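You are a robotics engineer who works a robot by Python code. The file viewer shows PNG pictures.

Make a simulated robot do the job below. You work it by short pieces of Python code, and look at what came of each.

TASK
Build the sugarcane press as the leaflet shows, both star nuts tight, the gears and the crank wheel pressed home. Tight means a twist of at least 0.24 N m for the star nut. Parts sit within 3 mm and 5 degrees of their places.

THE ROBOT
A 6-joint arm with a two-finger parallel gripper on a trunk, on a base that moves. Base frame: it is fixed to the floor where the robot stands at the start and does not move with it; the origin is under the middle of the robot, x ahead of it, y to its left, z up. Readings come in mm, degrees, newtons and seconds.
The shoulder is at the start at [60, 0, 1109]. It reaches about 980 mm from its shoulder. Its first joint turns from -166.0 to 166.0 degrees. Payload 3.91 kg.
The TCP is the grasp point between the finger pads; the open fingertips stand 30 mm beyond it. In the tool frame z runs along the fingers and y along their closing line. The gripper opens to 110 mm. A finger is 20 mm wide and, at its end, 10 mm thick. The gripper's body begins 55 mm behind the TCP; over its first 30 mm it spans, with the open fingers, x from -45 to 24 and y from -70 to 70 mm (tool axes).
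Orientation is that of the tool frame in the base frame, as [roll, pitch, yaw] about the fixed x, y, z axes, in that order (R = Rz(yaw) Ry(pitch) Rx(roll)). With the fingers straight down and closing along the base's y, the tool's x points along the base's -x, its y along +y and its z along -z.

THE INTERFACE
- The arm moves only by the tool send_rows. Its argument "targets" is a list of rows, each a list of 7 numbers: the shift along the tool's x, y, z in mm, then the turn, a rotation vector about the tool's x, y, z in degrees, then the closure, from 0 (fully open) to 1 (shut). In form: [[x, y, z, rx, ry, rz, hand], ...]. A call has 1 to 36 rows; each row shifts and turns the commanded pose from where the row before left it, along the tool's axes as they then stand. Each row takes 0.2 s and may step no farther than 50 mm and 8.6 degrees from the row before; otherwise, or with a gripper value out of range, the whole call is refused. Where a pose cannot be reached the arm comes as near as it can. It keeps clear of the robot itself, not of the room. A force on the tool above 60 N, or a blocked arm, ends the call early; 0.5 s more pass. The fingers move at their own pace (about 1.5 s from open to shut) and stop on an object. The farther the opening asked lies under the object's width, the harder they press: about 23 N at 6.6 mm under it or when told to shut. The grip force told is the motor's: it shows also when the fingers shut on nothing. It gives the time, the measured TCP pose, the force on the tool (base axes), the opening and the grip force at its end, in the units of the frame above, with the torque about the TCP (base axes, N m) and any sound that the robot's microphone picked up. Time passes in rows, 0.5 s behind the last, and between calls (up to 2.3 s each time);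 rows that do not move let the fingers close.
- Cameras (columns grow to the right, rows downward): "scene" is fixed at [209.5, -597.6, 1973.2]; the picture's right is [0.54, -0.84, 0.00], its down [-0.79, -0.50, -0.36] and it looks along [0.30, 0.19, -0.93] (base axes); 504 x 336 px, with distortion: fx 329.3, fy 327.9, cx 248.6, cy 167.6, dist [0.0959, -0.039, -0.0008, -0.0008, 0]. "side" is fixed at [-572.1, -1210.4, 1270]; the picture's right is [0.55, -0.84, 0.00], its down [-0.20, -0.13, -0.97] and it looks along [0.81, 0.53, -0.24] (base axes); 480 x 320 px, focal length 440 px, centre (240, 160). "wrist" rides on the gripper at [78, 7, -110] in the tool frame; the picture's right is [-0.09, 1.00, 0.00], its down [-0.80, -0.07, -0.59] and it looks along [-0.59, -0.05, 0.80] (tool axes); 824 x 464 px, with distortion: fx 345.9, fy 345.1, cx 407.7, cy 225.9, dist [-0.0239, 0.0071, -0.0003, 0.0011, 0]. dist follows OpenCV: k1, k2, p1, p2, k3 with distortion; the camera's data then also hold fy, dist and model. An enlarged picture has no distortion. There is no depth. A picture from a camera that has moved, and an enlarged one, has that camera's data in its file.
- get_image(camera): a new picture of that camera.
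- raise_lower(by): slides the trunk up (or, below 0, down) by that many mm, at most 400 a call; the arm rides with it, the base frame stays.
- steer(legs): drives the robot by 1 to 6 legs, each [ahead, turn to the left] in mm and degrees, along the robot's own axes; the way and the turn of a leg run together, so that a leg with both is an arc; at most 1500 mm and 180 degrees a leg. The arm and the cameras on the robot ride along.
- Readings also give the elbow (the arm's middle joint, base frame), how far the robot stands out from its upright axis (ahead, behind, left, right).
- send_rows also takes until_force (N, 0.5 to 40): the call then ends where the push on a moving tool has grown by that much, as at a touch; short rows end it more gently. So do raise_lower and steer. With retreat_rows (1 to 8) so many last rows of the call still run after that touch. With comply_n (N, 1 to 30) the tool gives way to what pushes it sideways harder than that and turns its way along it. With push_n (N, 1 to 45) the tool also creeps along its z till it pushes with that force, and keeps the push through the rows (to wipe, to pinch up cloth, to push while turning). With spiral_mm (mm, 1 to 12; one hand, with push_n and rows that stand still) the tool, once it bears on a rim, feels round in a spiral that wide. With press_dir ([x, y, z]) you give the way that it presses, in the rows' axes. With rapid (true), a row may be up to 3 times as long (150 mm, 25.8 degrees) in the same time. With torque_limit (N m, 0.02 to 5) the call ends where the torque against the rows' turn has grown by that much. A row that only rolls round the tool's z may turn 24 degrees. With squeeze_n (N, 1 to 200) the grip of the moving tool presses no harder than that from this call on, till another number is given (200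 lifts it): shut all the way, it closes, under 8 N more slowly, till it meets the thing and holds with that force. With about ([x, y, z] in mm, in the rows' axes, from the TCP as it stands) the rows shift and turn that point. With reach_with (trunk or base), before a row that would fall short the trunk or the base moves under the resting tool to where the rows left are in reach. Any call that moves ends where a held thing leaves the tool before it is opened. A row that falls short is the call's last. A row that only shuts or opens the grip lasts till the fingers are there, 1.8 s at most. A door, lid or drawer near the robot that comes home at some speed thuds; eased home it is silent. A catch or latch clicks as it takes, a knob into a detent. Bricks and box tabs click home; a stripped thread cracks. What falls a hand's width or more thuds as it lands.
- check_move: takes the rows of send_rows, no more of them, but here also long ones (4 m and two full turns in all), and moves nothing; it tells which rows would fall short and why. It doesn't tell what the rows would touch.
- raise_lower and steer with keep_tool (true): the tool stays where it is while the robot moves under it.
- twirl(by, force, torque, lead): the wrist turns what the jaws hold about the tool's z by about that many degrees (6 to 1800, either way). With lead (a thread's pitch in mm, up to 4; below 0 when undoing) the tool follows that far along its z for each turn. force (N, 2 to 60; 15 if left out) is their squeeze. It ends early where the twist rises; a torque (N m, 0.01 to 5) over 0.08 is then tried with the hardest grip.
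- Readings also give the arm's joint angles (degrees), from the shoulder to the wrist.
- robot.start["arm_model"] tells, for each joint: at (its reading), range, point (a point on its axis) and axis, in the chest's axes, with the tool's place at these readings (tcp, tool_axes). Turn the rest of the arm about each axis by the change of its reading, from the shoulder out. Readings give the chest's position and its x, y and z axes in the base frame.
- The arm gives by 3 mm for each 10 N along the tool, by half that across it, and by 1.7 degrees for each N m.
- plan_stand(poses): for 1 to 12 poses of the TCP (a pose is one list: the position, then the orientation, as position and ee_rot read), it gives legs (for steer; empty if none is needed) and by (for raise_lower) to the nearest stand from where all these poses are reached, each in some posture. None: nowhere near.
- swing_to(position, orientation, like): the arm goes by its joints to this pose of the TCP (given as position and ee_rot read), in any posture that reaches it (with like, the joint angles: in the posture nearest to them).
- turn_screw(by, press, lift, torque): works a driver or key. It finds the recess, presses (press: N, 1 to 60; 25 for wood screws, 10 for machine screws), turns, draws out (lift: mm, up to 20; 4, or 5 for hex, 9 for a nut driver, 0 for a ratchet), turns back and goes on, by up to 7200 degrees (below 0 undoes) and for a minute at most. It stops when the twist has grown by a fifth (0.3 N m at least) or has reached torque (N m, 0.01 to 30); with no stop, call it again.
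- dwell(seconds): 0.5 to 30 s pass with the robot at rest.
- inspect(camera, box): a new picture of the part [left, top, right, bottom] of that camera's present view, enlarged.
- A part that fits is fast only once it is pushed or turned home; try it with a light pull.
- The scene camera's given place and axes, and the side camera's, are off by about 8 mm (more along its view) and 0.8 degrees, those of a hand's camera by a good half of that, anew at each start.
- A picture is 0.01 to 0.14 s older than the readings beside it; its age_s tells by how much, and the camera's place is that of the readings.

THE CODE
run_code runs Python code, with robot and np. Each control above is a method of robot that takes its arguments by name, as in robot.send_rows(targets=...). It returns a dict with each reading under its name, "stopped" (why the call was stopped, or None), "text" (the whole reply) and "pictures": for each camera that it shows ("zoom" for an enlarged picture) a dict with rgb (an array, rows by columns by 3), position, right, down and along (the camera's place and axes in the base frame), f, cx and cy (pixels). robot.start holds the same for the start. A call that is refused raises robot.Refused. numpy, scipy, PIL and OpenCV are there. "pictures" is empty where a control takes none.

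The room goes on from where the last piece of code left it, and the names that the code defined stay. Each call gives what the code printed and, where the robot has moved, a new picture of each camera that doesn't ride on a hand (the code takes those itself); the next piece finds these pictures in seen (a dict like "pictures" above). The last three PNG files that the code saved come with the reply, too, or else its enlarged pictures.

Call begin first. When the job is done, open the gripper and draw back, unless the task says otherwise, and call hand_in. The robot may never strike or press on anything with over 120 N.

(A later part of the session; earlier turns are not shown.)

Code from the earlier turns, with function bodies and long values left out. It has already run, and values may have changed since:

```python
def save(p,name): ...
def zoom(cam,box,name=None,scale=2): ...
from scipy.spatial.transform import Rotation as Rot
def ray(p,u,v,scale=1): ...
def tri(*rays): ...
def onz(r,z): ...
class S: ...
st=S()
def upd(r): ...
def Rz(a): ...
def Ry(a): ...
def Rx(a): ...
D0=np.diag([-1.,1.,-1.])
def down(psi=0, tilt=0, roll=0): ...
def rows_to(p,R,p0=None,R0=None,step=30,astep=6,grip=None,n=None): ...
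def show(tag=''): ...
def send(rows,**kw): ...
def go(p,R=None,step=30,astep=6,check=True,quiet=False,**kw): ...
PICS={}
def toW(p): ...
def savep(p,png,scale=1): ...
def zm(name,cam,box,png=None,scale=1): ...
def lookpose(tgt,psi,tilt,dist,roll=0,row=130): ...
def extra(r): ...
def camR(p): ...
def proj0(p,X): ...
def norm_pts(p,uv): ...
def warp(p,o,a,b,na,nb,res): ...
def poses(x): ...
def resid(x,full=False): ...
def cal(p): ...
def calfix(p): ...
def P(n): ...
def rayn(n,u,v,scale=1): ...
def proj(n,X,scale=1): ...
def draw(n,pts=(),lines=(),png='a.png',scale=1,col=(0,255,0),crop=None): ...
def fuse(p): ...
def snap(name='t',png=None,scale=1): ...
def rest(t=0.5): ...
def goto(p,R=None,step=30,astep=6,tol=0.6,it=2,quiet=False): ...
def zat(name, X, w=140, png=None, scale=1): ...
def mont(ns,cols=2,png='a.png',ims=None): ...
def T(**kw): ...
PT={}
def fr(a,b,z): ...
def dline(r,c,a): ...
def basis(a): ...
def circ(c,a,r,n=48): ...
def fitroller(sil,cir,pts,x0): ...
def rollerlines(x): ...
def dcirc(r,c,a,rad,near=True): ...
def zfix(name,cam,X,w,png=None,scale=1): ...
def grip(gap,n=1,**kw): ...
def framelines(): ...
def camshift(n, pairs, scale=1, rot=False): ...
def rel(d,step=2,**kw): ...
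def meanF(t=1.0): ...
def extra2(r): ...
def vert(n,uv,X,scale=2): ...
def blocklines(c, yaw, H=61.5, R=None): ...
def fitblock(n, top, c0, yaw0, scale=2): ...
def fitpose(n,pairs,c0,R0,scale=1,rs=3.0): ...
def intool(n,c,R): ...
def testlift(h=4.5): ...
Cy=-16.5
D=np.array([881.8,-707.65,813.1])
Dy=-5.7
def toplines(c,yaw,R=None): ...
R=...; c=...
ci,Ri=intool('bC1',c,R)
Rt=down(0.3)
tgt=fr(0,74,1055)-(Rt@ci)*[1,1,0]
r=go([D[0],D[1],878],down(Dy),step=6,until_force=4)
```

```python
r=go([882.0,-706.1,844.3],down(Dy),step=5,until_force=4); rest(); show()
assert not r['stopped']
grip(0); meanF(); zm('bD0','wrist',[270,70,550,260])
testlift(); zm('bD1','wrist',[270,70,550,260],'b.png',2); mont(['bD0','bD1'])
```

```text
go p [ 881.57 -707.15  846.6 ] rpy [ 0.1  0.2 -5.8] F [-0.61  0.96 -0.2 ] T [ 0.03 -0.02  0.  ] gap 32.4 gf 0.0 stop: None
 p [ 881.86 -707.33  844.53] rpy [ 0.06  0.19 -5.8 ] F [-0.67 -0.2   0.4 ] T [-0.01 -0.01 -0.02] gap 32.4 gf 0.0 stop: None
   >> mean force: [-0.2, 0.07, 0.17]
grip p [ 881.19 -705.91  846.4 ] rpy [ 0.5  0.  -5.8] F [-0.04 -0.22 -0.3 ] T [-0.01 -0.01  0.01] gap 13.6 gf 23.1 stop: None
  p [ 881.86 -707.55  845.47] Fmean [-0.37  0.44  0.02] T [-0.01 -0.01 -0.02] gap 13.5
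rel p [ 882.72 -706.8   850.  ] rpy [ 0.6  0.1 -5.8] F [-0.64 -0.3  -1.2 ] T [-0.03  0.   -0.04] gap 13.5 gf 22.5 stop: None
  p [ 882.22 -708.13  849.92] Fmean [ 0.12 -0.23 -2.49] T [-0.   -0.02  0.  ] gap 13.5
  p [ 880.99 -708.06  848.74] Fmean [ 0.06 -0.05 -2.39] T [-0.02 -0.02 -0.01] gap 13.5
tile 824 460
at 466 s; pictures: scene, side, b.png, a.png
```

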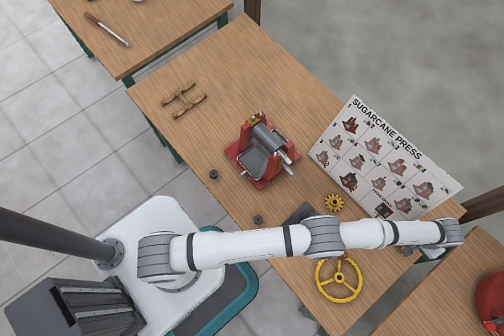

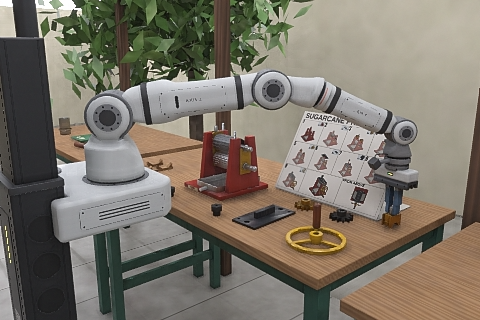

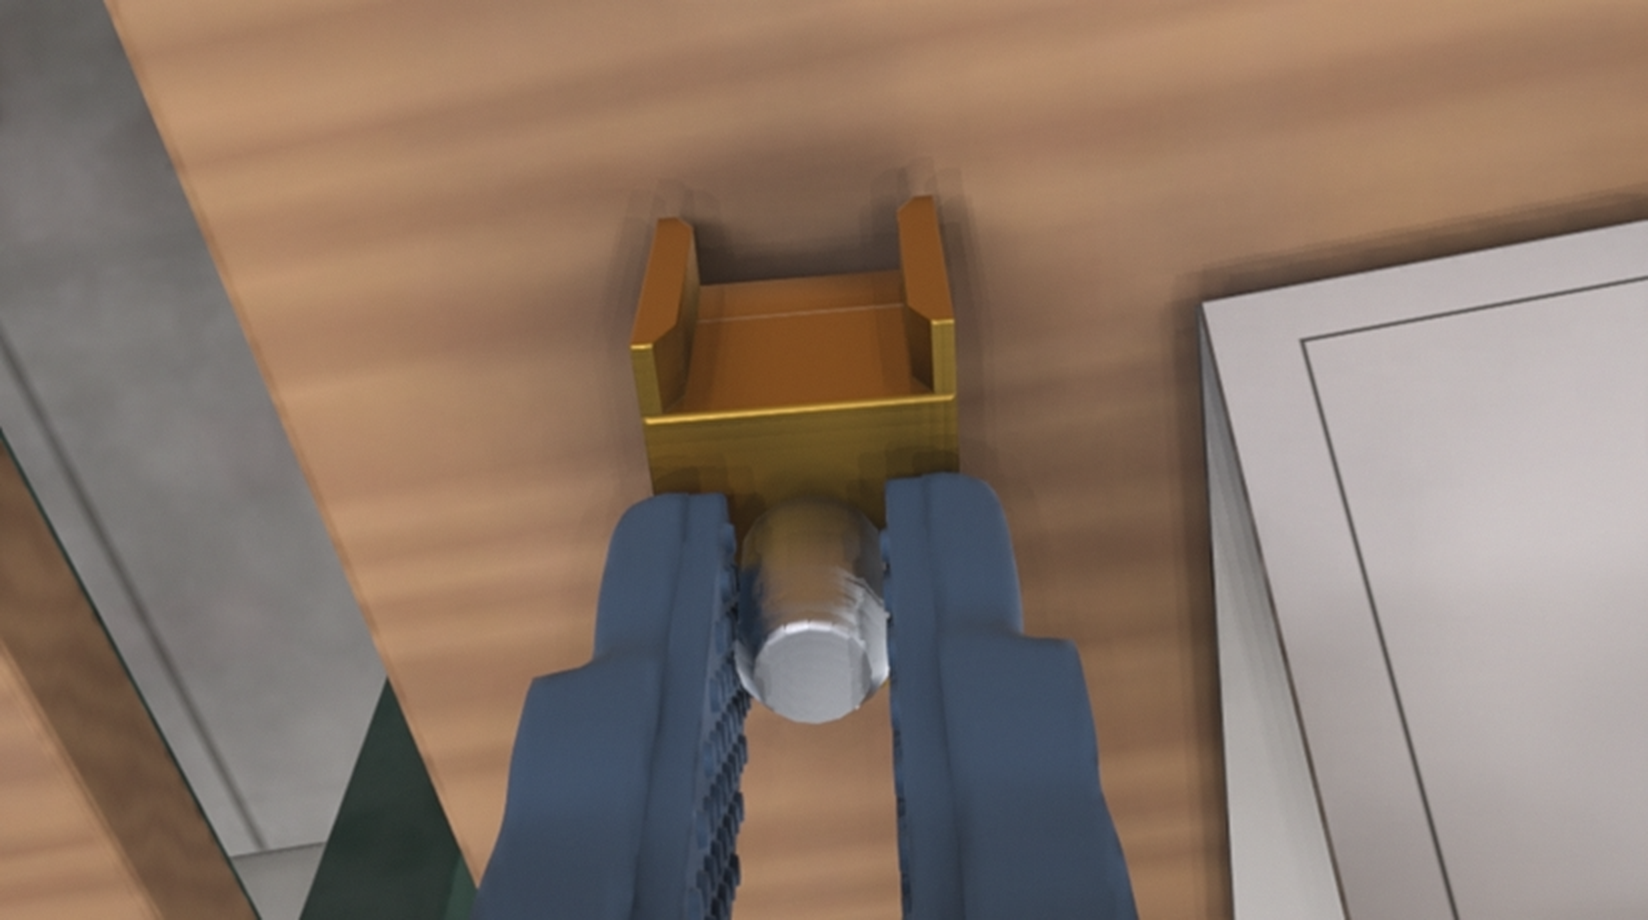

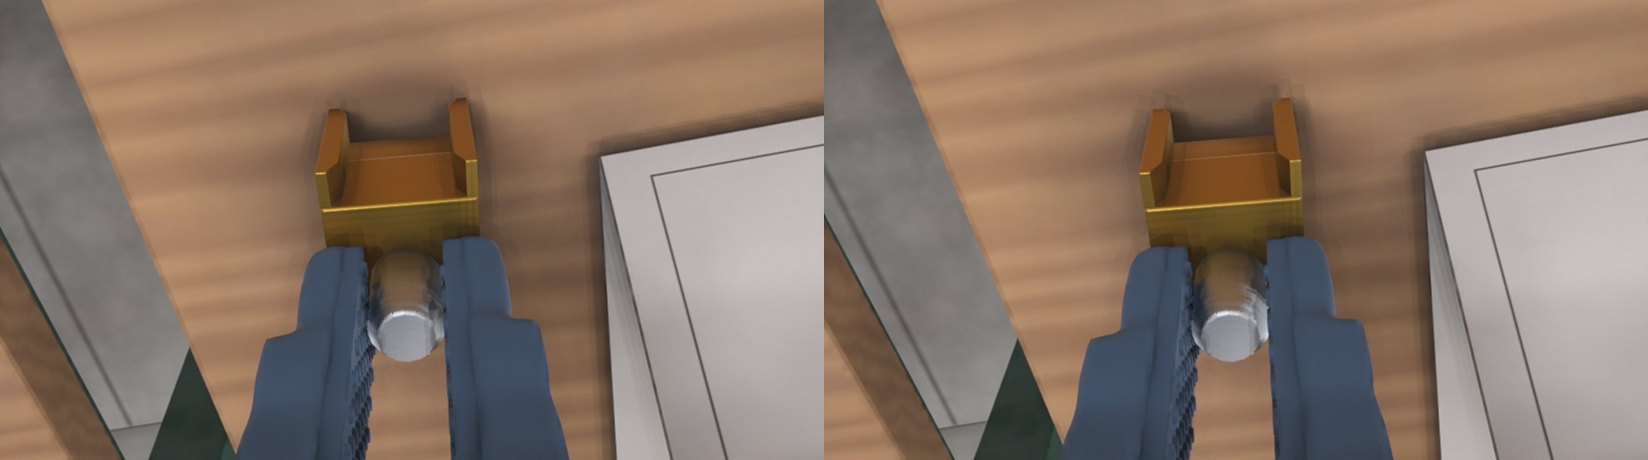

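```python
ci=np.array([0.3,0.45,31.3])
rel([0,0,30],step=4); meanF()
assert st.last['finger_gap']>12
go([820,-690,960],down(Dy),step=10); go([770,-600,1050],down(0),step=15); 
go([738,-400,1095],down(0.3),step=18); meanF()
assert st.last['finger_gap']>12
Rt=down(0.4); tgt=fr(0,-74,1055)-(Rt@ci)*[1,1,0]
goto(tgt+[0,0,40],Rt,step=18,it=0); goto(tgt,Rt,step=8,it=1); meanF(); print('block at',st.p+st.R@ci,'target',fr(0,-74,0))
zm('t','wrist',[270,30,550,220]); draw('t',lines=framelines()[:4]+toplines(st.p+st.R@ci,0,R=st.R@Ri),scale=2);
```

```text
rel p [ 880.95 -707.86  881.  ] rpy [ 0.5  0.  -5.8] F [-0.32  0.01 -2.1 ] T [ 0.04  0.01 -0.02] gap 13.5 gf 23.5 stop: None
  p [ 881.75 -708.46  879.68] Fmean [-0.09  0.26 -2.37] T [-0.02 -0.01 -0.01] gap 13.5
go p [ 817.8  -688.38  959.8 ] rpy [-0.4 -0.3 -5.8] F [-0.35  0.1  -1.9 ] T [ 0.03 -0.   -0.01] gap 13.5 gf 23.4 stop: None
go p [ 770.66 -601.25 1049.  ] rpy [-0.   0.3  0.2] F [ 0.48 -0.9  -2.  ] T [ 0.01 -0.04  0.02] gap 13.5 gf 23.4 stop: None
go p [ 738.25 -398.78 1095.8 ] rpy [ 0.3 -0.1  0.2] F [ 0.36  0.53 -2.  ] T [ 0.02 -0.    0.03] gap 13.5 gf 23.1 stop: None
  p [ 737.88 -399.77 1095.71] Fmean [ 0.09  0.24 -2.76] T [ 0.02  0.02 -0.03] gap 13.5
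at p [ 737.68 -225.34 1093.59] rpy [-0.02  0.07  0.47] F [-0.07 -0.12 -3.3 ] T [ 0.03  0.02 -0.01] gap 13.5 gf 22.9 stop: None
at p [ 737.95 -226.36 1055.95] rpy [-0.03  0.14  0.5 ] F [-0.37  0.2  -2.5 ] T [-0.03 -0.01  0.03] gap 13.5 gf 23.2 stop: None
  p [ 737.98 -226.46 1055.87] Fmean [ 0.35 -0.47 -2.08] T [-0.   -0.02 -0.02] gap 13.5
block at [ 737.6  -226.03 1024.57] target [ 737.94 -224.7     0.  ]
at 485 s; pictures: scene, side, a.png
```

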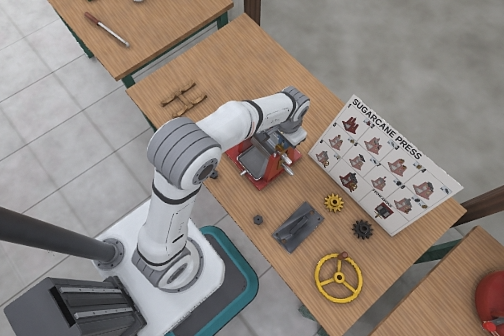

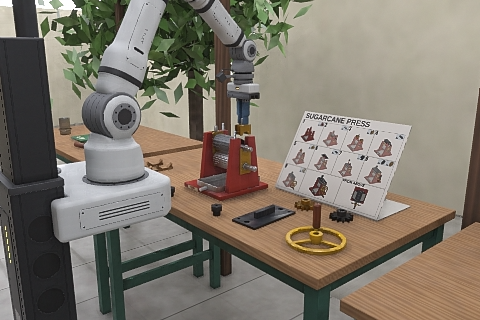

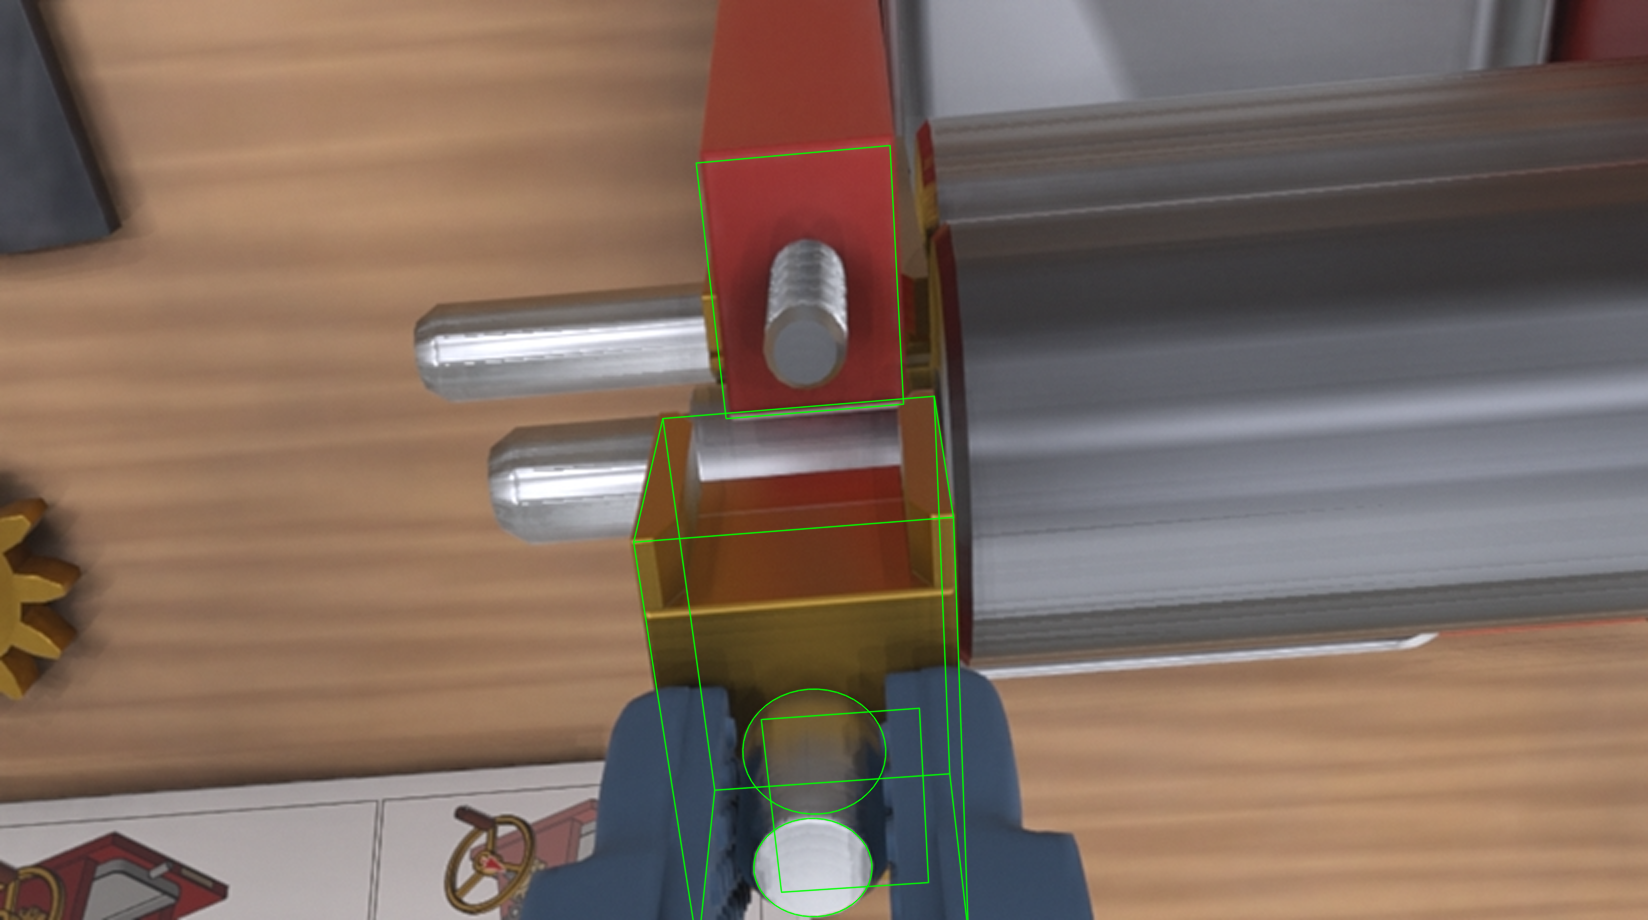

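```python
rel([0,1.4,-4],step=2); meanF()
r=rel([0,0,-18],step=2,until_force=4); meanF()
if not r['stopped']:
    r=rel([0,0,1004-st.p[2]],step=2,until_force=4); meanF()
zm('t','wrist',[270,30,550,260],'a.png',1); zfix('t2','side',fr(0,-40,970),80,'b.png',2)
```

```text
rel p [ 739.19 -224.7  1052.3 ] rpy [-0.   0.3  0.5] F [-0.11 -0.66 -2.4 ] T [-0.03  0.    0.02] gap 13.5 gf 22.7 stop: None
  p [ 738.7 -225.1 1051.8] Fmean [-0.11 -0.23 -2.37] T [ 0.    0.02 -0.03] gap 13.5
rel p [ 739.25 -224.89 1034.  ] rpy [-0.   0.2  0.5] F [-0.16 -1.2  -1.7 ] T [ 0.04  0.03 -0.01] gap 13.5 gf 23.0 stop: None
  p [ 738.75 -224.77 1033.48] Fmean [ 0.04 -0.23 -2.35] T [-0.02  0.04 -0.05] gap 13.5
   >> stopped in row 14: the force on the tool changed by as much as was asked; the commanded pose now lies on the row's line, as far along as the tool got
rel p [ 737.99 -224.86 1012.  ] rpy [-0.   0.2  0.5] F [-0.73 -0.01 -2.  ] T [ 0.   -0.01  0.03] gap 13.5 gf 22.8 stop: stopped in row 14: the force on the tool changed by as much as was asked; the commanded pose now lies on the row's line, as far along as the tool got
  p [ 737.82 -225.14 1011.15] Fmean [-0.35 -0.05 -2.15] T [0.01 0.04 0.  ] gap 13.5
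at 494 s; pictures: scene, side, a.png, b.png
```

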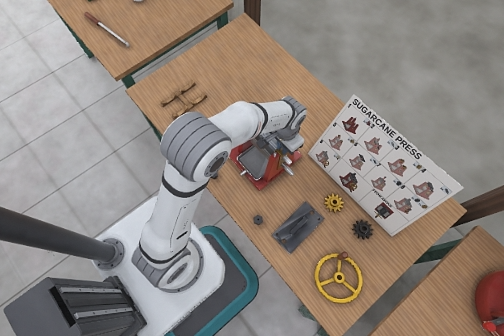

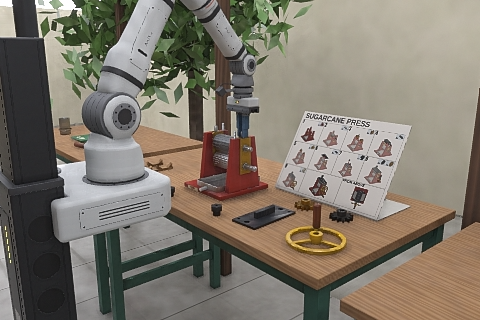

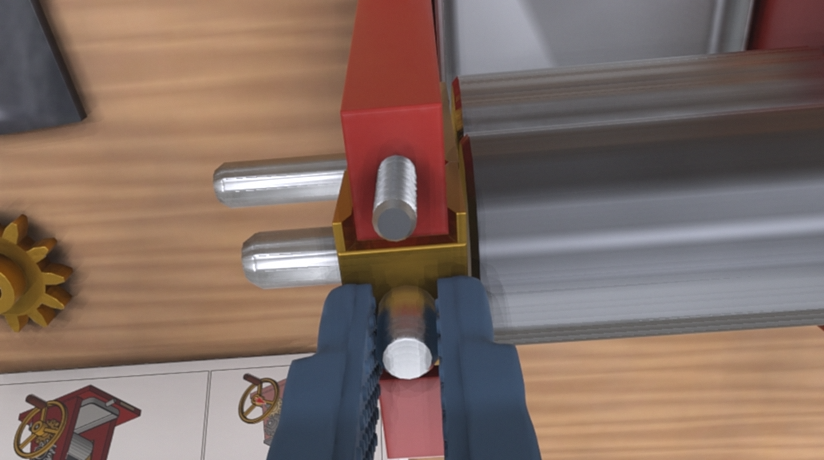

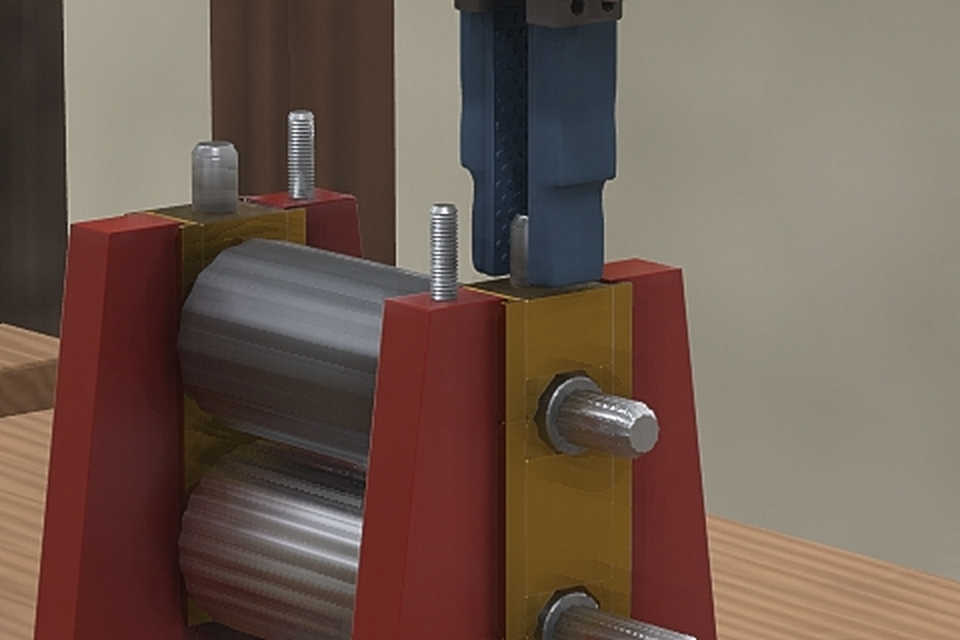

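```python
rel([0,0,-0.8]); meanF(); grip(32); meanF()
rel([0,0,40],step=8,until_force=6); rest(); go(fr(0,-74,1085),down(0.3),step=15); grip(110)
go([690,-430,1060],down(0,5)); 
goto([690,-430,950],down(0,12),it=0,step=20); snap('p0'); zm('p0z','wrist',[200,0,620,237],'a.png',2)
goto([650,-465,930],down(90,-5),it=0,step=20); snap('p1'); zm('p1z','wrist',[200,0,620,237],'b.png',2)
```

```text
rel p [ 738.08 -224.83 1011.9 ] rpy [-0.   0.2  0.5] F [-0.62 -0.71  0.7 ] T [ 0.04 -0.04  0.01] gap 13.5 gf 22.9 stop: None
  p [ 737.8  -225.2  1011.08] Fmean [-0.73 -0.33  0.56] T [ 0.04 -0.04  0.  ] gap 13.5
   >> mean force: [-0.63, -0.21, 0.76]
grip p [ 738.4  -224.84 1010.1 ] rpy [-0.   0.2  0.5] F [ 1.26 -0.35 -0.3 ] T [-0.01  0.02  0.04] gap 32.5 gf 0.0 stop: None
  p [ 738.39 -225.16 1009.21] Fmean [-0.06  0.14 -0.1 ] T [ 0.01 -0.02 -0.01] gap 32.5
rel p [ 737.91 -225.62 1052.  ] rpy [-0.   0.2  0.5] F [0.65 0.62 0.2 ] T [-0.   -0.05 -0.02] gap 32.5 gf 0.1 stop: None
go p [ 738.07 -223.06 1085.5 ] rpy [-0.1 -0.3  0.1] F [ 0.01  0.32 -0.4 ] T [ 0.02 -0.01 -0.01] gap 32.5 gf 0.1 stop: None
   >> mean force: [-0.02, -0.06, 0.06]
grip p [ 738.39 -222.75 1085.5 ] rpy [-0.1 -0.3  0.1] F [-0.37  0.2   0.1 ] T [ 0.02  0.01 -0.02] gap 109.8 gf 0.1 stop: None
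go p [ 691.06 -430.15 1061.5 ] rpy [0.  5.1 0.2] F [-0.02 -0.63  0.2 ] T [-0.02 -0.03 -0.02] gap 109.8 gf 0.0 stop: None
at p [ 689.41 -430.87  947.93] rpy [-0.07 12.15  0.09] F [-0.28  0.23  1.8 ] T [-0.05 -0.01 -0.02] gap 109.8 gf 0.0 stop: None
at p [ 650.94 -465.17  929.65] rpy [-0.3  -5.08 89.59] F [-0.31 -1.04 -0.2 ] T [-0.01  0.04  0.01] gap 109.8 gf 0.1 stop: None
at 511 s; pictures: scene, side, a.png, b.png
```

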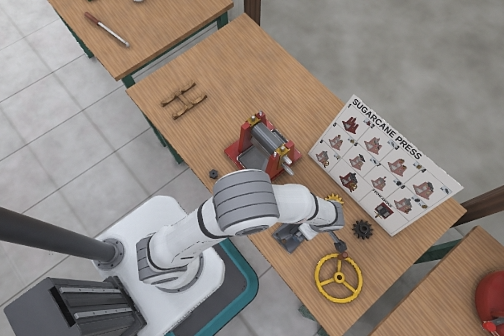

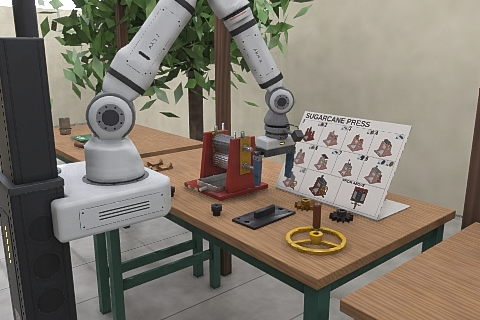

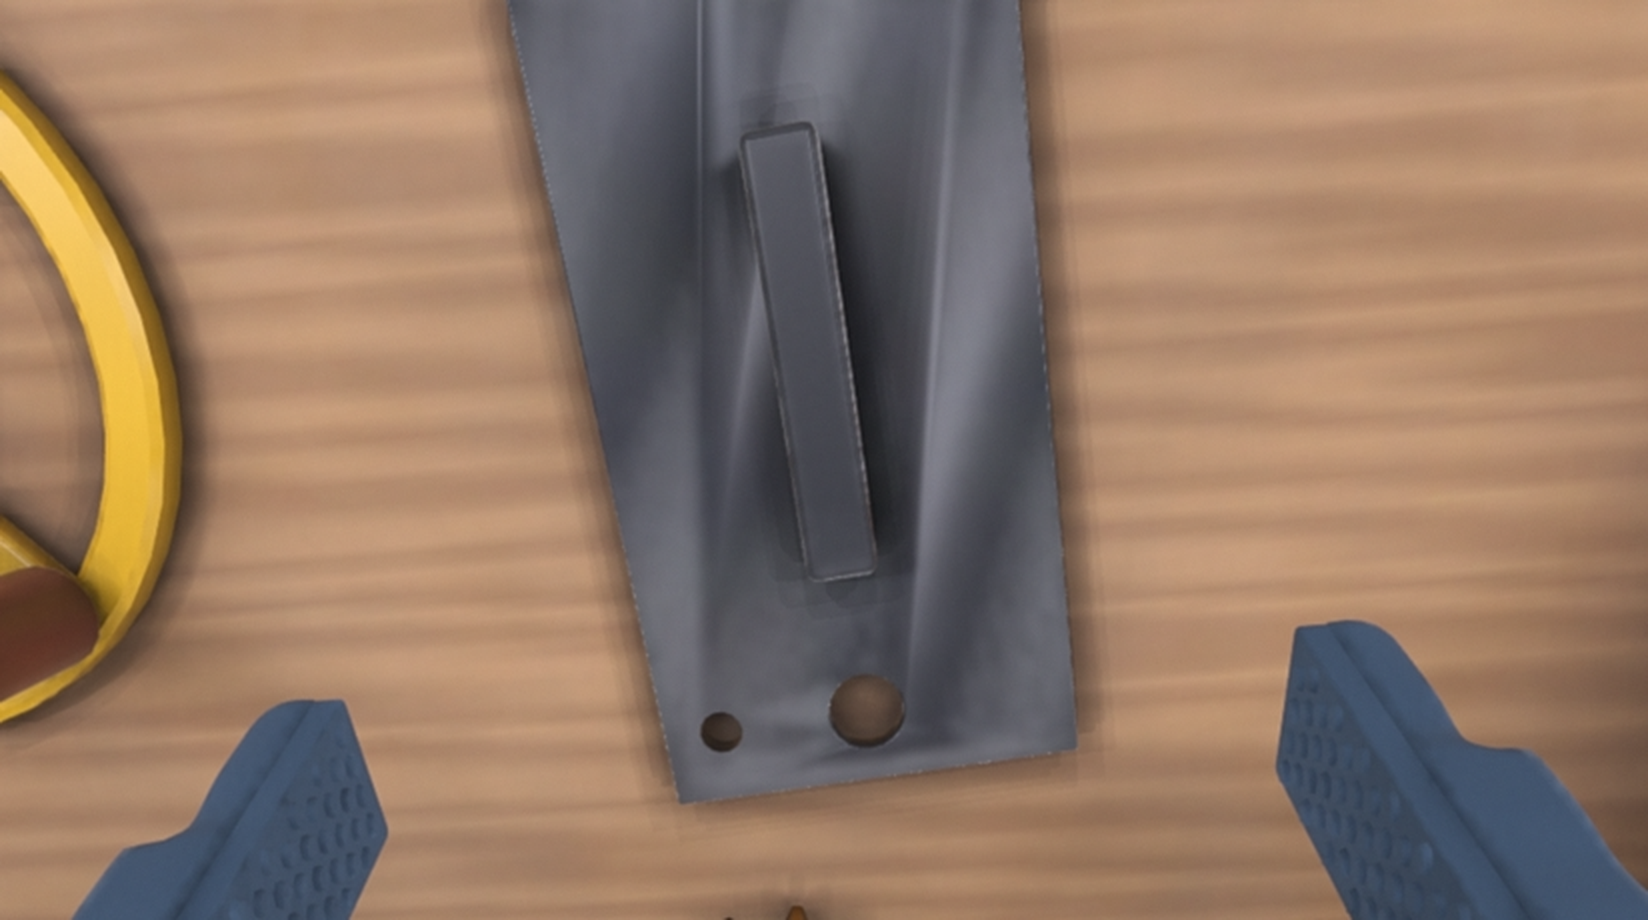

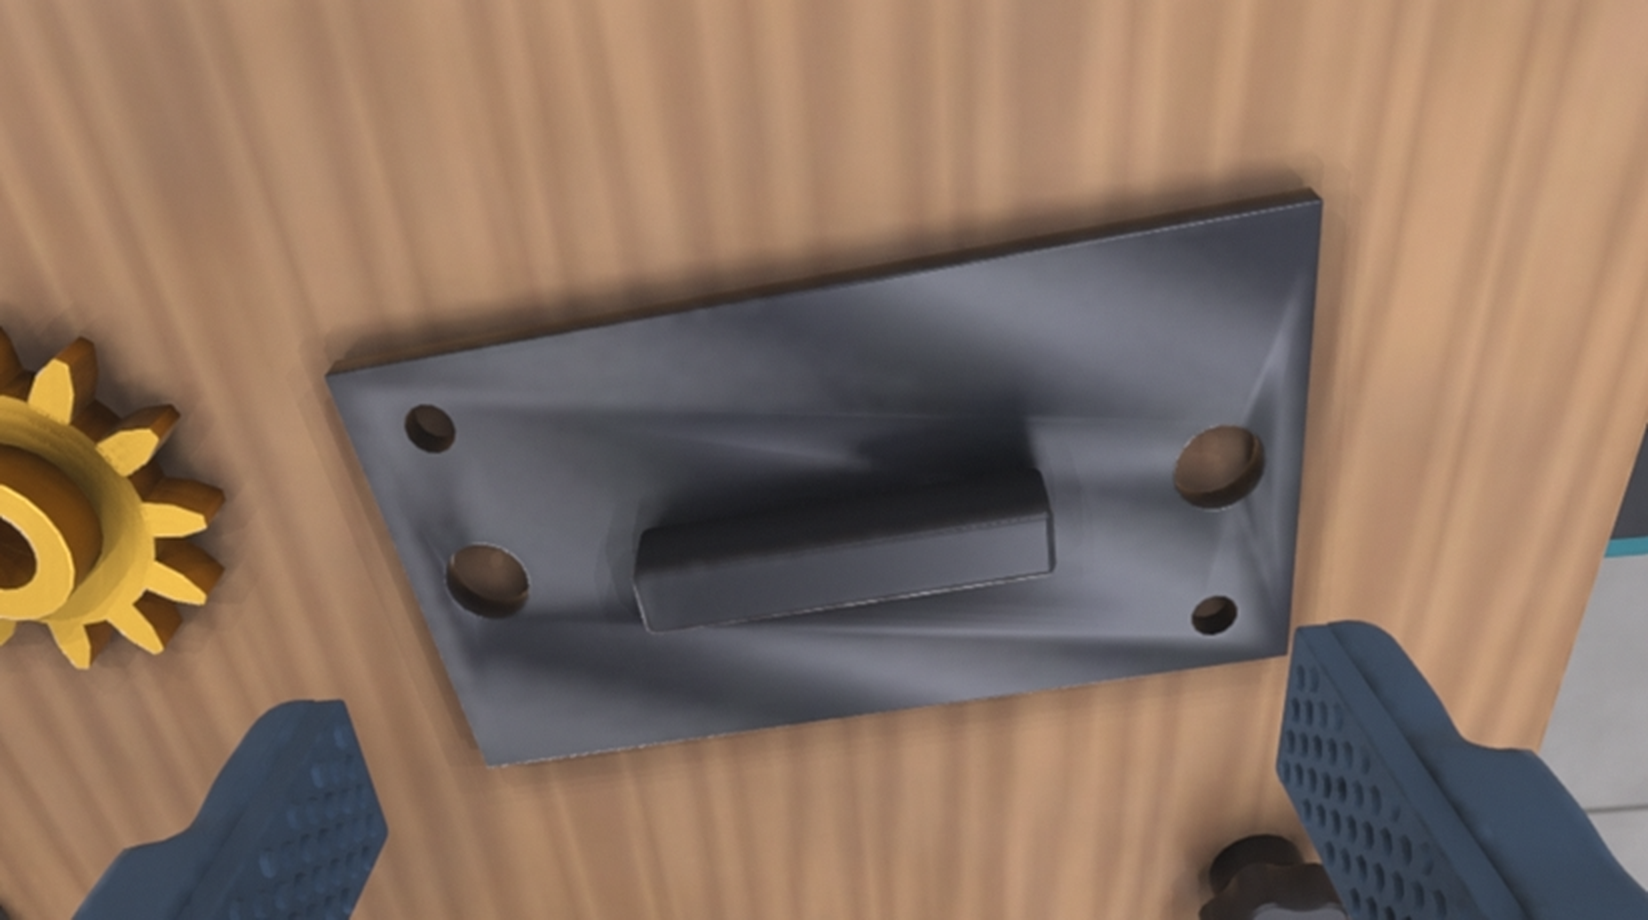

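```python
obs={'c fr':((679,803),(327,376)),'c fl':((1077,748),(488,767)),'hs f':((721,732),(430,428)),'hb f':((867,710),(487,580)),
'rib fr':((811,580),(635,580)),'rib fl':((874,571),(649,630)),'rib nr':((743,137),(1048,514)),'rib nl':((813,127),(1052,571))}
for k,o in obs.items():
    X,e=T(p0z=o[0],p1z=o[1]); PT[k]=X; print(k,X,e)
z=np.mean([PT[k][2] for k in ('c fr','c fl','hs f','hb f')]); print(z)
Q={k:onz(rayn('p1z',*uv,2),z) for k,uv in dict(fr=(327,376),fl=(488,767),nr=(1322,201),nl=(1287,655),hsf=(430,428),hbf=(487,580),hsn=(1214,615),hbn=(1218,467)).items()}
pc=np.mean([Q[k] for k in ('hsf','hbf','hsn','hbn')],0); d=Q['hbf']-Q['hbn']; py=np.degrees(np.arctan2(d[1],d[0])); print(pc,py)
for k in Q: print(k,Rz(-py)@(Q[k]-pc))
for k in ('rib fr','rib fl','rib nr','rib nl'): print(k,Rz(-py)@(PT[k]-pc))
for a,b in [((405,428),(456,428)),((445,580),(530,580))]: print(np.linalg.norm(onz(rayn('p1z',*a,2),z)-onz(rayn('p1z',*b,2),z)))
```

```text
c fr [ 741.46 -471.01  786.99] [0.13, 0.13]
c fl [ 735.29 -378.97  786.36] [0.38, 0.38]
hs f [ 725.27 -459.35  786.57] [0.27, 0.27]
hb f [ 723.13 -425.93  785.36] [0.43, 0.43]
rib fr [ 688.03 -435.01  807.67] [0.12, 0.12]
rib fl [ 687.87 -422.33  804.79] [0.19, 0.19]
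rib nr [ 609.86 -440.42  806.11] [0.42, 0.42]
rib nl [ 608.99 -427.99  804.99] [0.14, 0.14]
786.3196521437554
[ 648.96 -431.65  786.32] 4.129850468021313
fr [ 89.86 -45.71   0.  ]
fl [90.33 46.39  0.  ]
nr [-90.35 -45.79   0.  ]
nl [-90.48  45.9    0.  ]
hsf [ 74.49 -33.03   0.  ]
hbf [74.49 -0.11  0.  ]
hsn [-74.61  33.25   0.  ]
hbn [-74.38  -0.11   0.  ]
rib fr [38.72 -6.17 21.35]
rib fl [39.48  6.49 18.47]
rib nr [-39.63  -5.93  19.79]
rib nl [-39.6    6.53  18.67]
9.770116264401391
17.675879349595316
at 511 s; pictures: none, as the robot has not moved
```

```python
def platelines(c,R):
    L=[np.array([[-90.3,-46,0],[90.3,-46,0],[90.3,46,0],[-90.3,46,0],[-90.3,-46,0]])@R.T+c,np.array([[-39.5,-6.2,19.7],[39.5,-6.2,19.7],[39.5,6.2,19.7],[-39.5,6.2,19.7],[-39.5,-6.2,19.7]])@R.T+c]
    for s in (-1,1): L+=[circ(c+R@[74.4*s,0,0],R[:,2],8.5),circ(c+R@[74.5*s,-33.1*s,0],R[:,2],4.8)]
    return L
go([649,-432,900],down(py),step=20); grip(34)
goto(pc+Rz(py)@[-4,-0.5,0]+[0,0,66],down(py),step=10,it=1)
zm('t','wrist',[200,0,620,237]); draw('t',lines=platelines(pc,Rz(py)),scale=2);
```

```text
go p [ 648.54 -432.69  900.4 ] rpy [-0.   0.   4.4] F [-1.51  0.48  0.7 ] T [-0.    0.01  0.01] gap 109.8 gf 0.1 stop: None
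   >> mean force: [-0.12, -0.05, -0.16]
grip p [ 648.43 -433.35  900.3 ] rpy [-0.   0.   4.4] F [0.35 0.21 0.2 ] T [ 0.01 -0.01  0.02] gap 34.2 gf 0.0 stop: None
at p [ 645.23 -432.75  851.5 ] rpy [-0.12  0.01  3.78] F [ 0.01 -0.73 -0.2 ] T [-0.01 -0.01 -0.01] gap 34.2 gf 0.0 stop: None
at 518 s; pictures: scene, side, a.png
```

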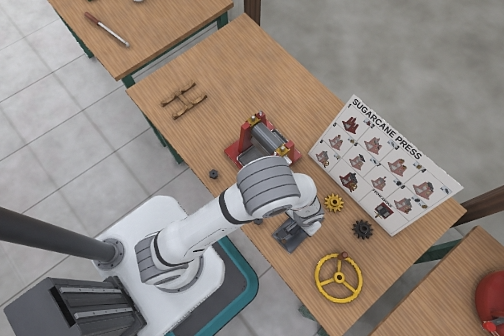

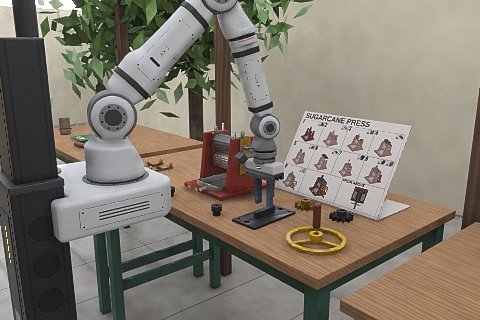

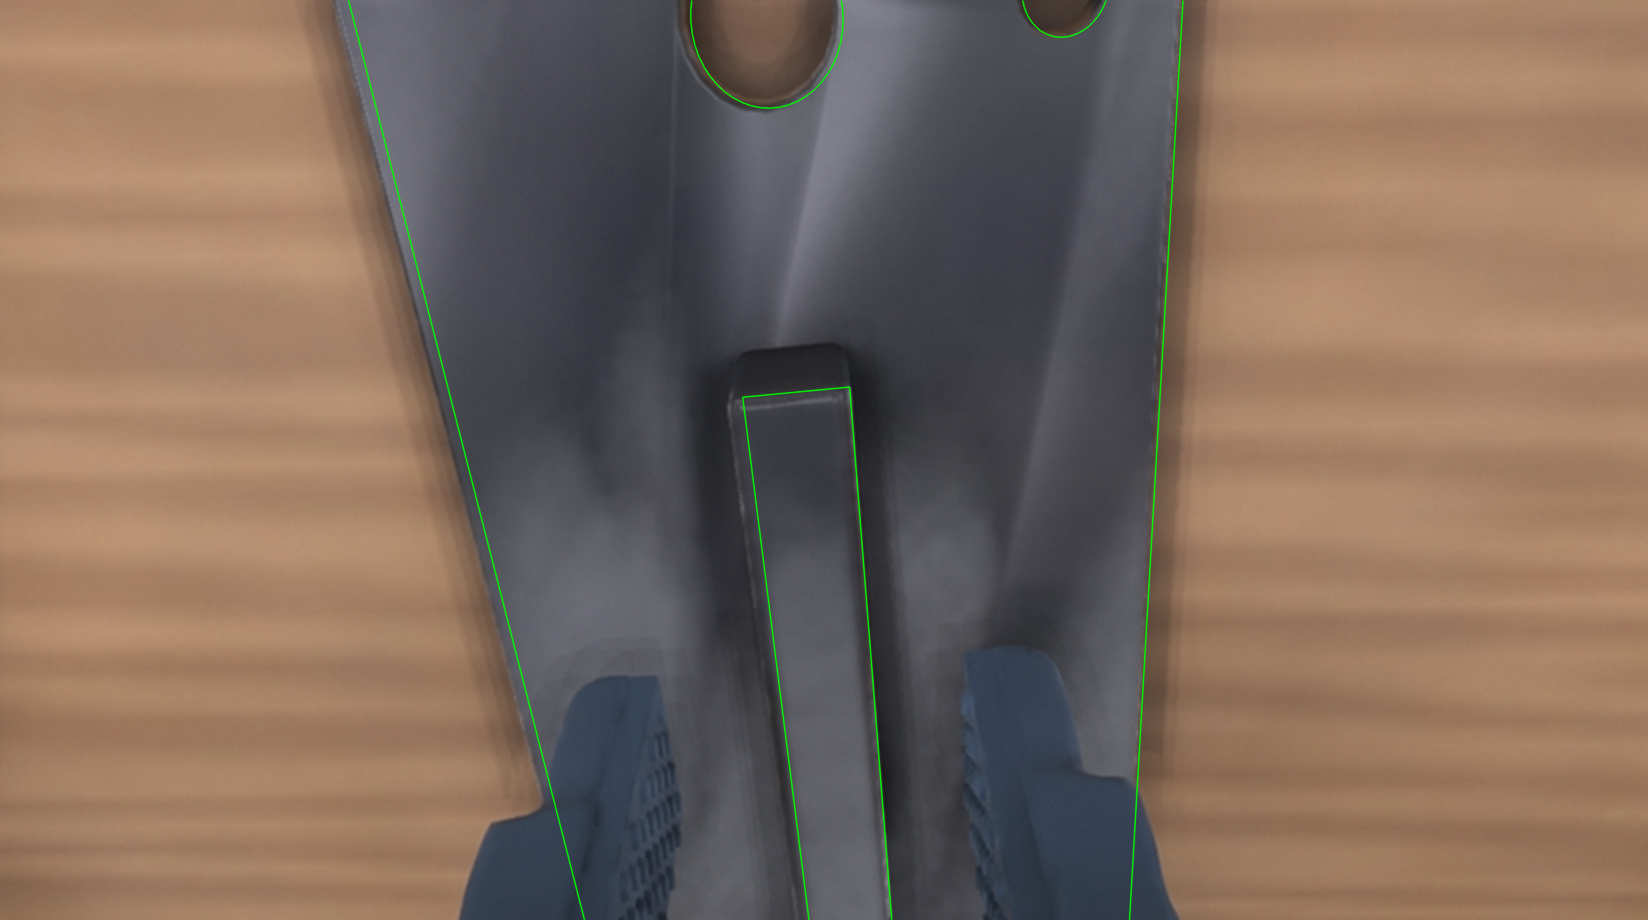

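```python
r=go([645.0,-433.3,817.8],down(py),step=5,until_force=4); rest(); show()
assert not r['stopped']
grip(0); meanF(); zm('bP0','wrist',[200,0,620,300])
testlift(7); zm('bP1','wrist',[200,0,620,300],'b.png',2); mont(['bP0','bP1'])
```

```text
go p [ 646.11 -432.6   816.4 ] rpy [-0.1 -0.1  4.4] F [ 0.38  0.12 -0.1 ] T [-0.02  0.   -0.02] gap 34.2 gf 0.1 stop: None
 p [ 645.06 -432.7   817.22] rpy [ 0.04 -0.02  4.42] F [ 0.07  0.44 -0.2 ] T [ 0.02 -0.03  0.  ] gap 34.2 gf 0.1 stop: None
   >> mean force: [-0.3, 0.38, 1.32]
grip p [ 645.99 -432.53  816.6 ] rpy [0.  0.  4.4] F [-0.69 -0.84  2.2 ] T [0.01 0.04 0.02] gap 14.0 gf 23.2 stop: None
  p [ 644.92 -432.49  817.34] Fmean [-0.68  0.81  0.96] T [0.07 0.03 0.01] gap 14.0
rel p [ 645.69 -432.94  822.8 ] rpy [0.  0.  4.4] F [-0.27  0.54 -9.1 ] T [-0.01  0.01  0.03] gap 13.9 gf 22.9 stop: None
  p [ 645.17 -433.42  821.48] Fmean [-0.02 -0.04 -9.04] T [-0.02  0.04 -0.01] gap 13.9
  p [ 644.97 -433.74  825.44] Fmean [-0.   -0.06 -9.41] T [-0.01  0.03  0.01] gap 13.9
tile 824 460
at 529 s; pictures: scene, side, b.png, a.png
```

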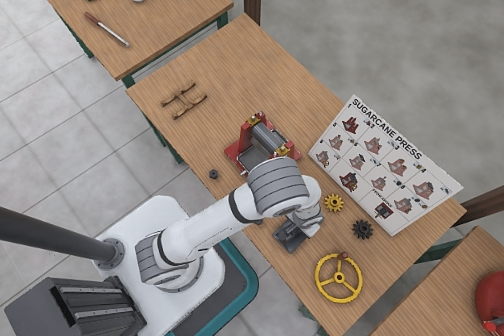

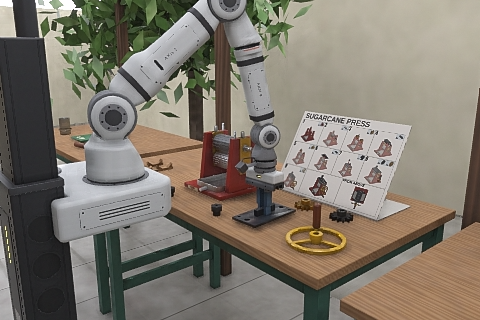

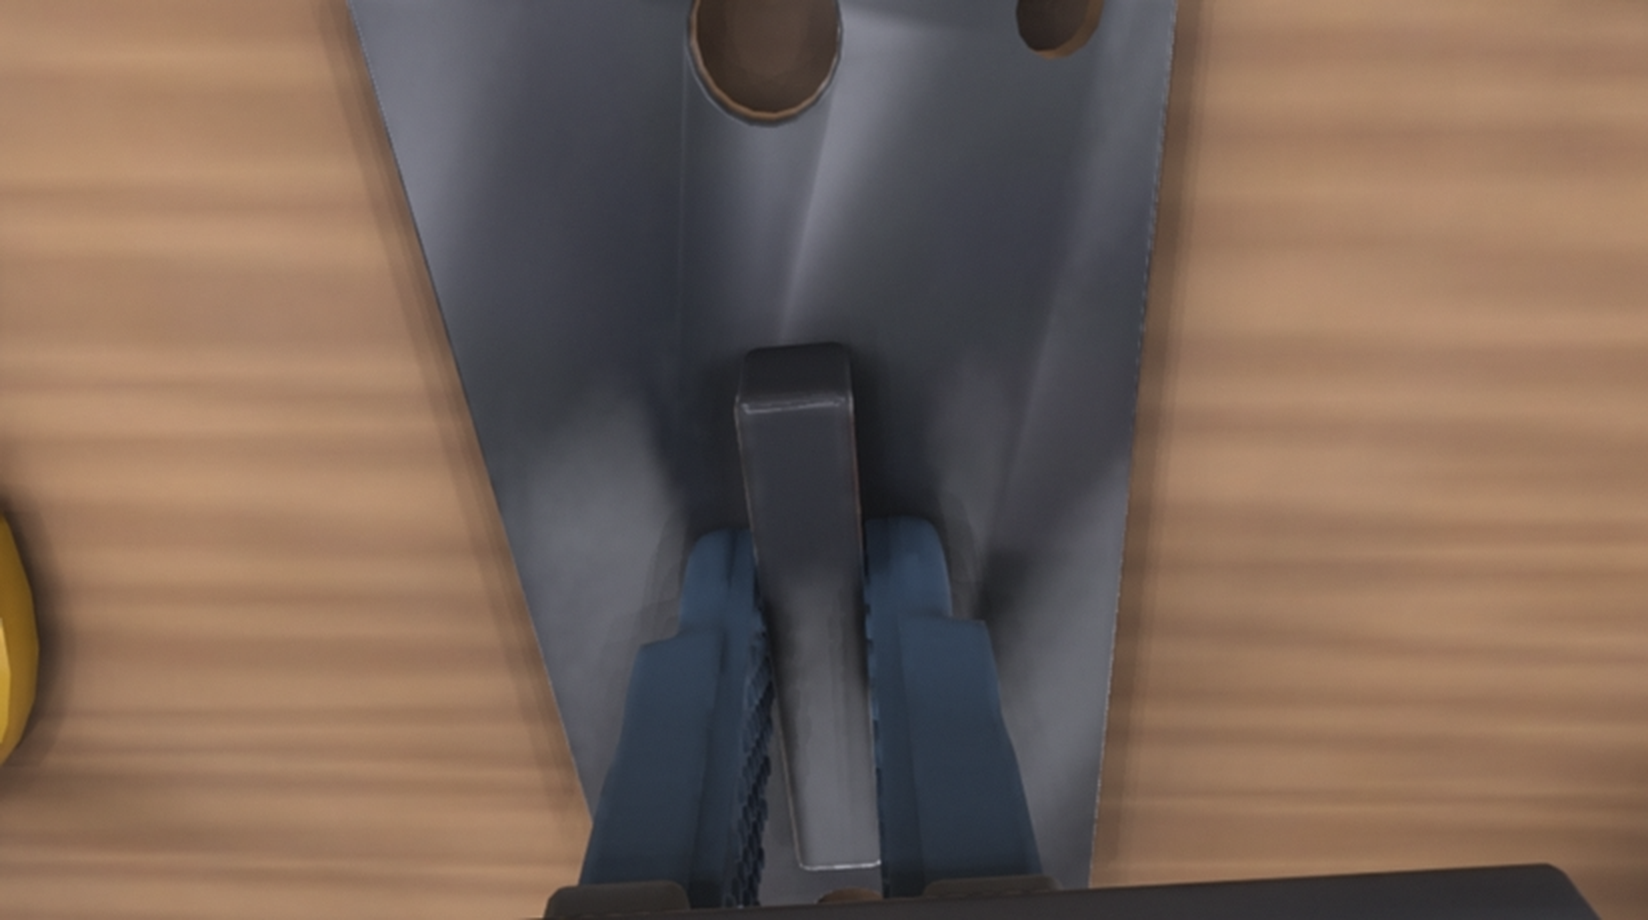

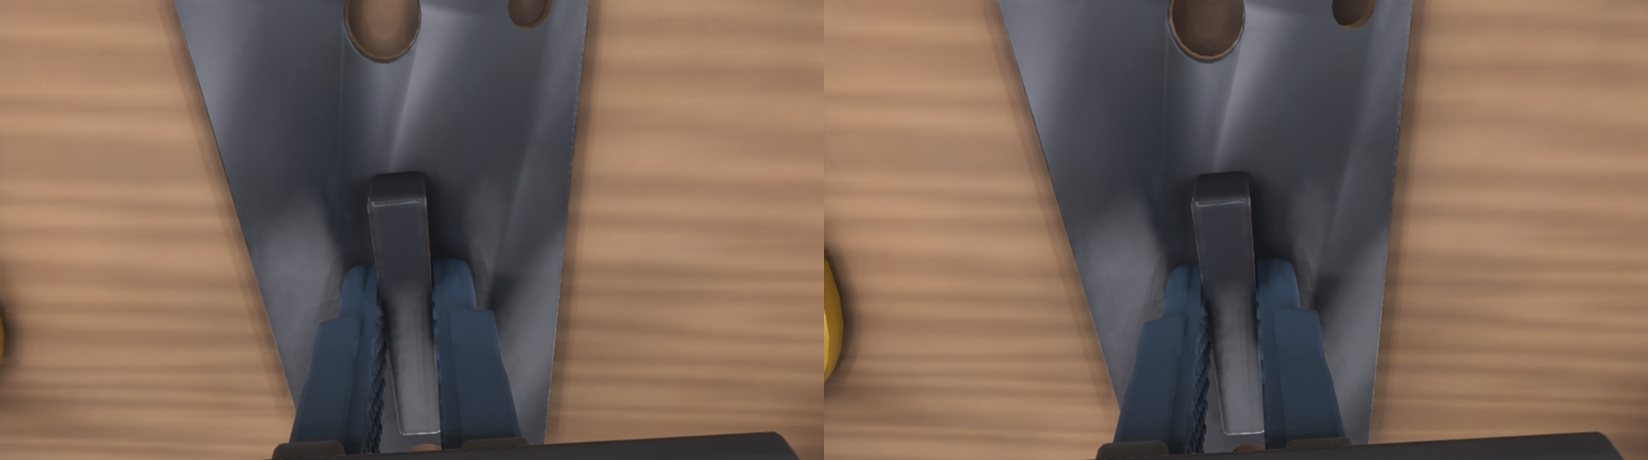

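```python
ci=np.array([-4.0,0.5,31.0]); Ri=D0.copy()
rel([0,0,30],step=4); meanF()
assert st.last['finger_gap']>13
go([660,-433,1075],down(py),step=12); go([700,-380,1075],down(90.3),step=15,astep=4); meanF()
assert st.last['finger_gap']>13
Rt=down(90.3); tgt=fr(0,0,1050)-(Rt@ci)*[1,1,0]
goto(tgt+[0,0,25],Rt,step=14,it=0); goto(tgt,Rt,step=6,it=1); meanF(); print('plate at',st.p+st.R@ci,'target',fr(0,0,0))
def studlines(): 
    return [circ(fr(-32.6,-74,1006.5),[0,0,1],3),circ(fr(32.6,74,1006.5),[0,0,1],3),circ(fr(0,-74,1000),[0,0,1],5.2),circ(fr(0,74,1000),[0,0,1],5.2)]
zm('t','wrist',[300,0,580,100]); draw('t',lines=studlines()+platelines(st.p+st.R@ci,st.R@Ri),scale=2); savep(PICS['t'],'c.png',2)
zfix('t2','side',fr(0,0,1000),90,'b.png',2)
```

```text
rel p [ 646.22 -431.94  855.  ] rpy [0.  0.  4.4] F [-0.01  0.73 -9.1 ] T [-0.    0.01  0.  ] gap 13.9 gf 23.5 stop: None
  p [ 645.93 -432.43  854.83] Fmean [ 0.35  0.18 -9.25] T [ 0.02  0.03 -0.01] gap 13.9
go p [ 658.5 -433.1 1074.6] rpy [-0.   0.1  3.9] F [ 0.15 -0.16 -8.2 ] T [0.05 0.06 0.  ] gap 13.9 gf 23.1 stop: None
go p [ 701.   -380.58 1075.1 ] rpy [ 0.1  0.2 90.6] F [  0.04  -0.82 -10.  ] T [-0.05 -0.01  0.01] gap 13.9 gf 23.0 stop: None
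  p [ 700.01 -381.45 1074.7 ] Fmean [ 0.01  0.1  -9.23] T [-0.02  0.02  0.01] gap 13.9
at p [ 738.64 -154.18 1075.27] rpy [-0.08 -0.06 90.44] F [ 0.2  -0.67 -8.3 ] T [-0.05 -0.01  0.03] gap 13.9 gf 23.2 stop: None
at p [ 738.67 -154.7  1049.7 ] rpy [-0.06  0.03 89.85] F [ 0.05  0.54 -9.2 ] T [-0.06  0.02 -0.02] gap 13.9 gf 23.0 stop: None
  p [ 738.6  -154.74 1049.72] Fmean [-0.01 -0.15 -9.38] T [-0.04  0.01 -0.01] gap 13.9
plate at [ 738.14 -150.76 1018.72] target [ 737.55 -150.7     0.  ]
at 550 s; pictures: scene, side, a.png, c.png, b.png
```

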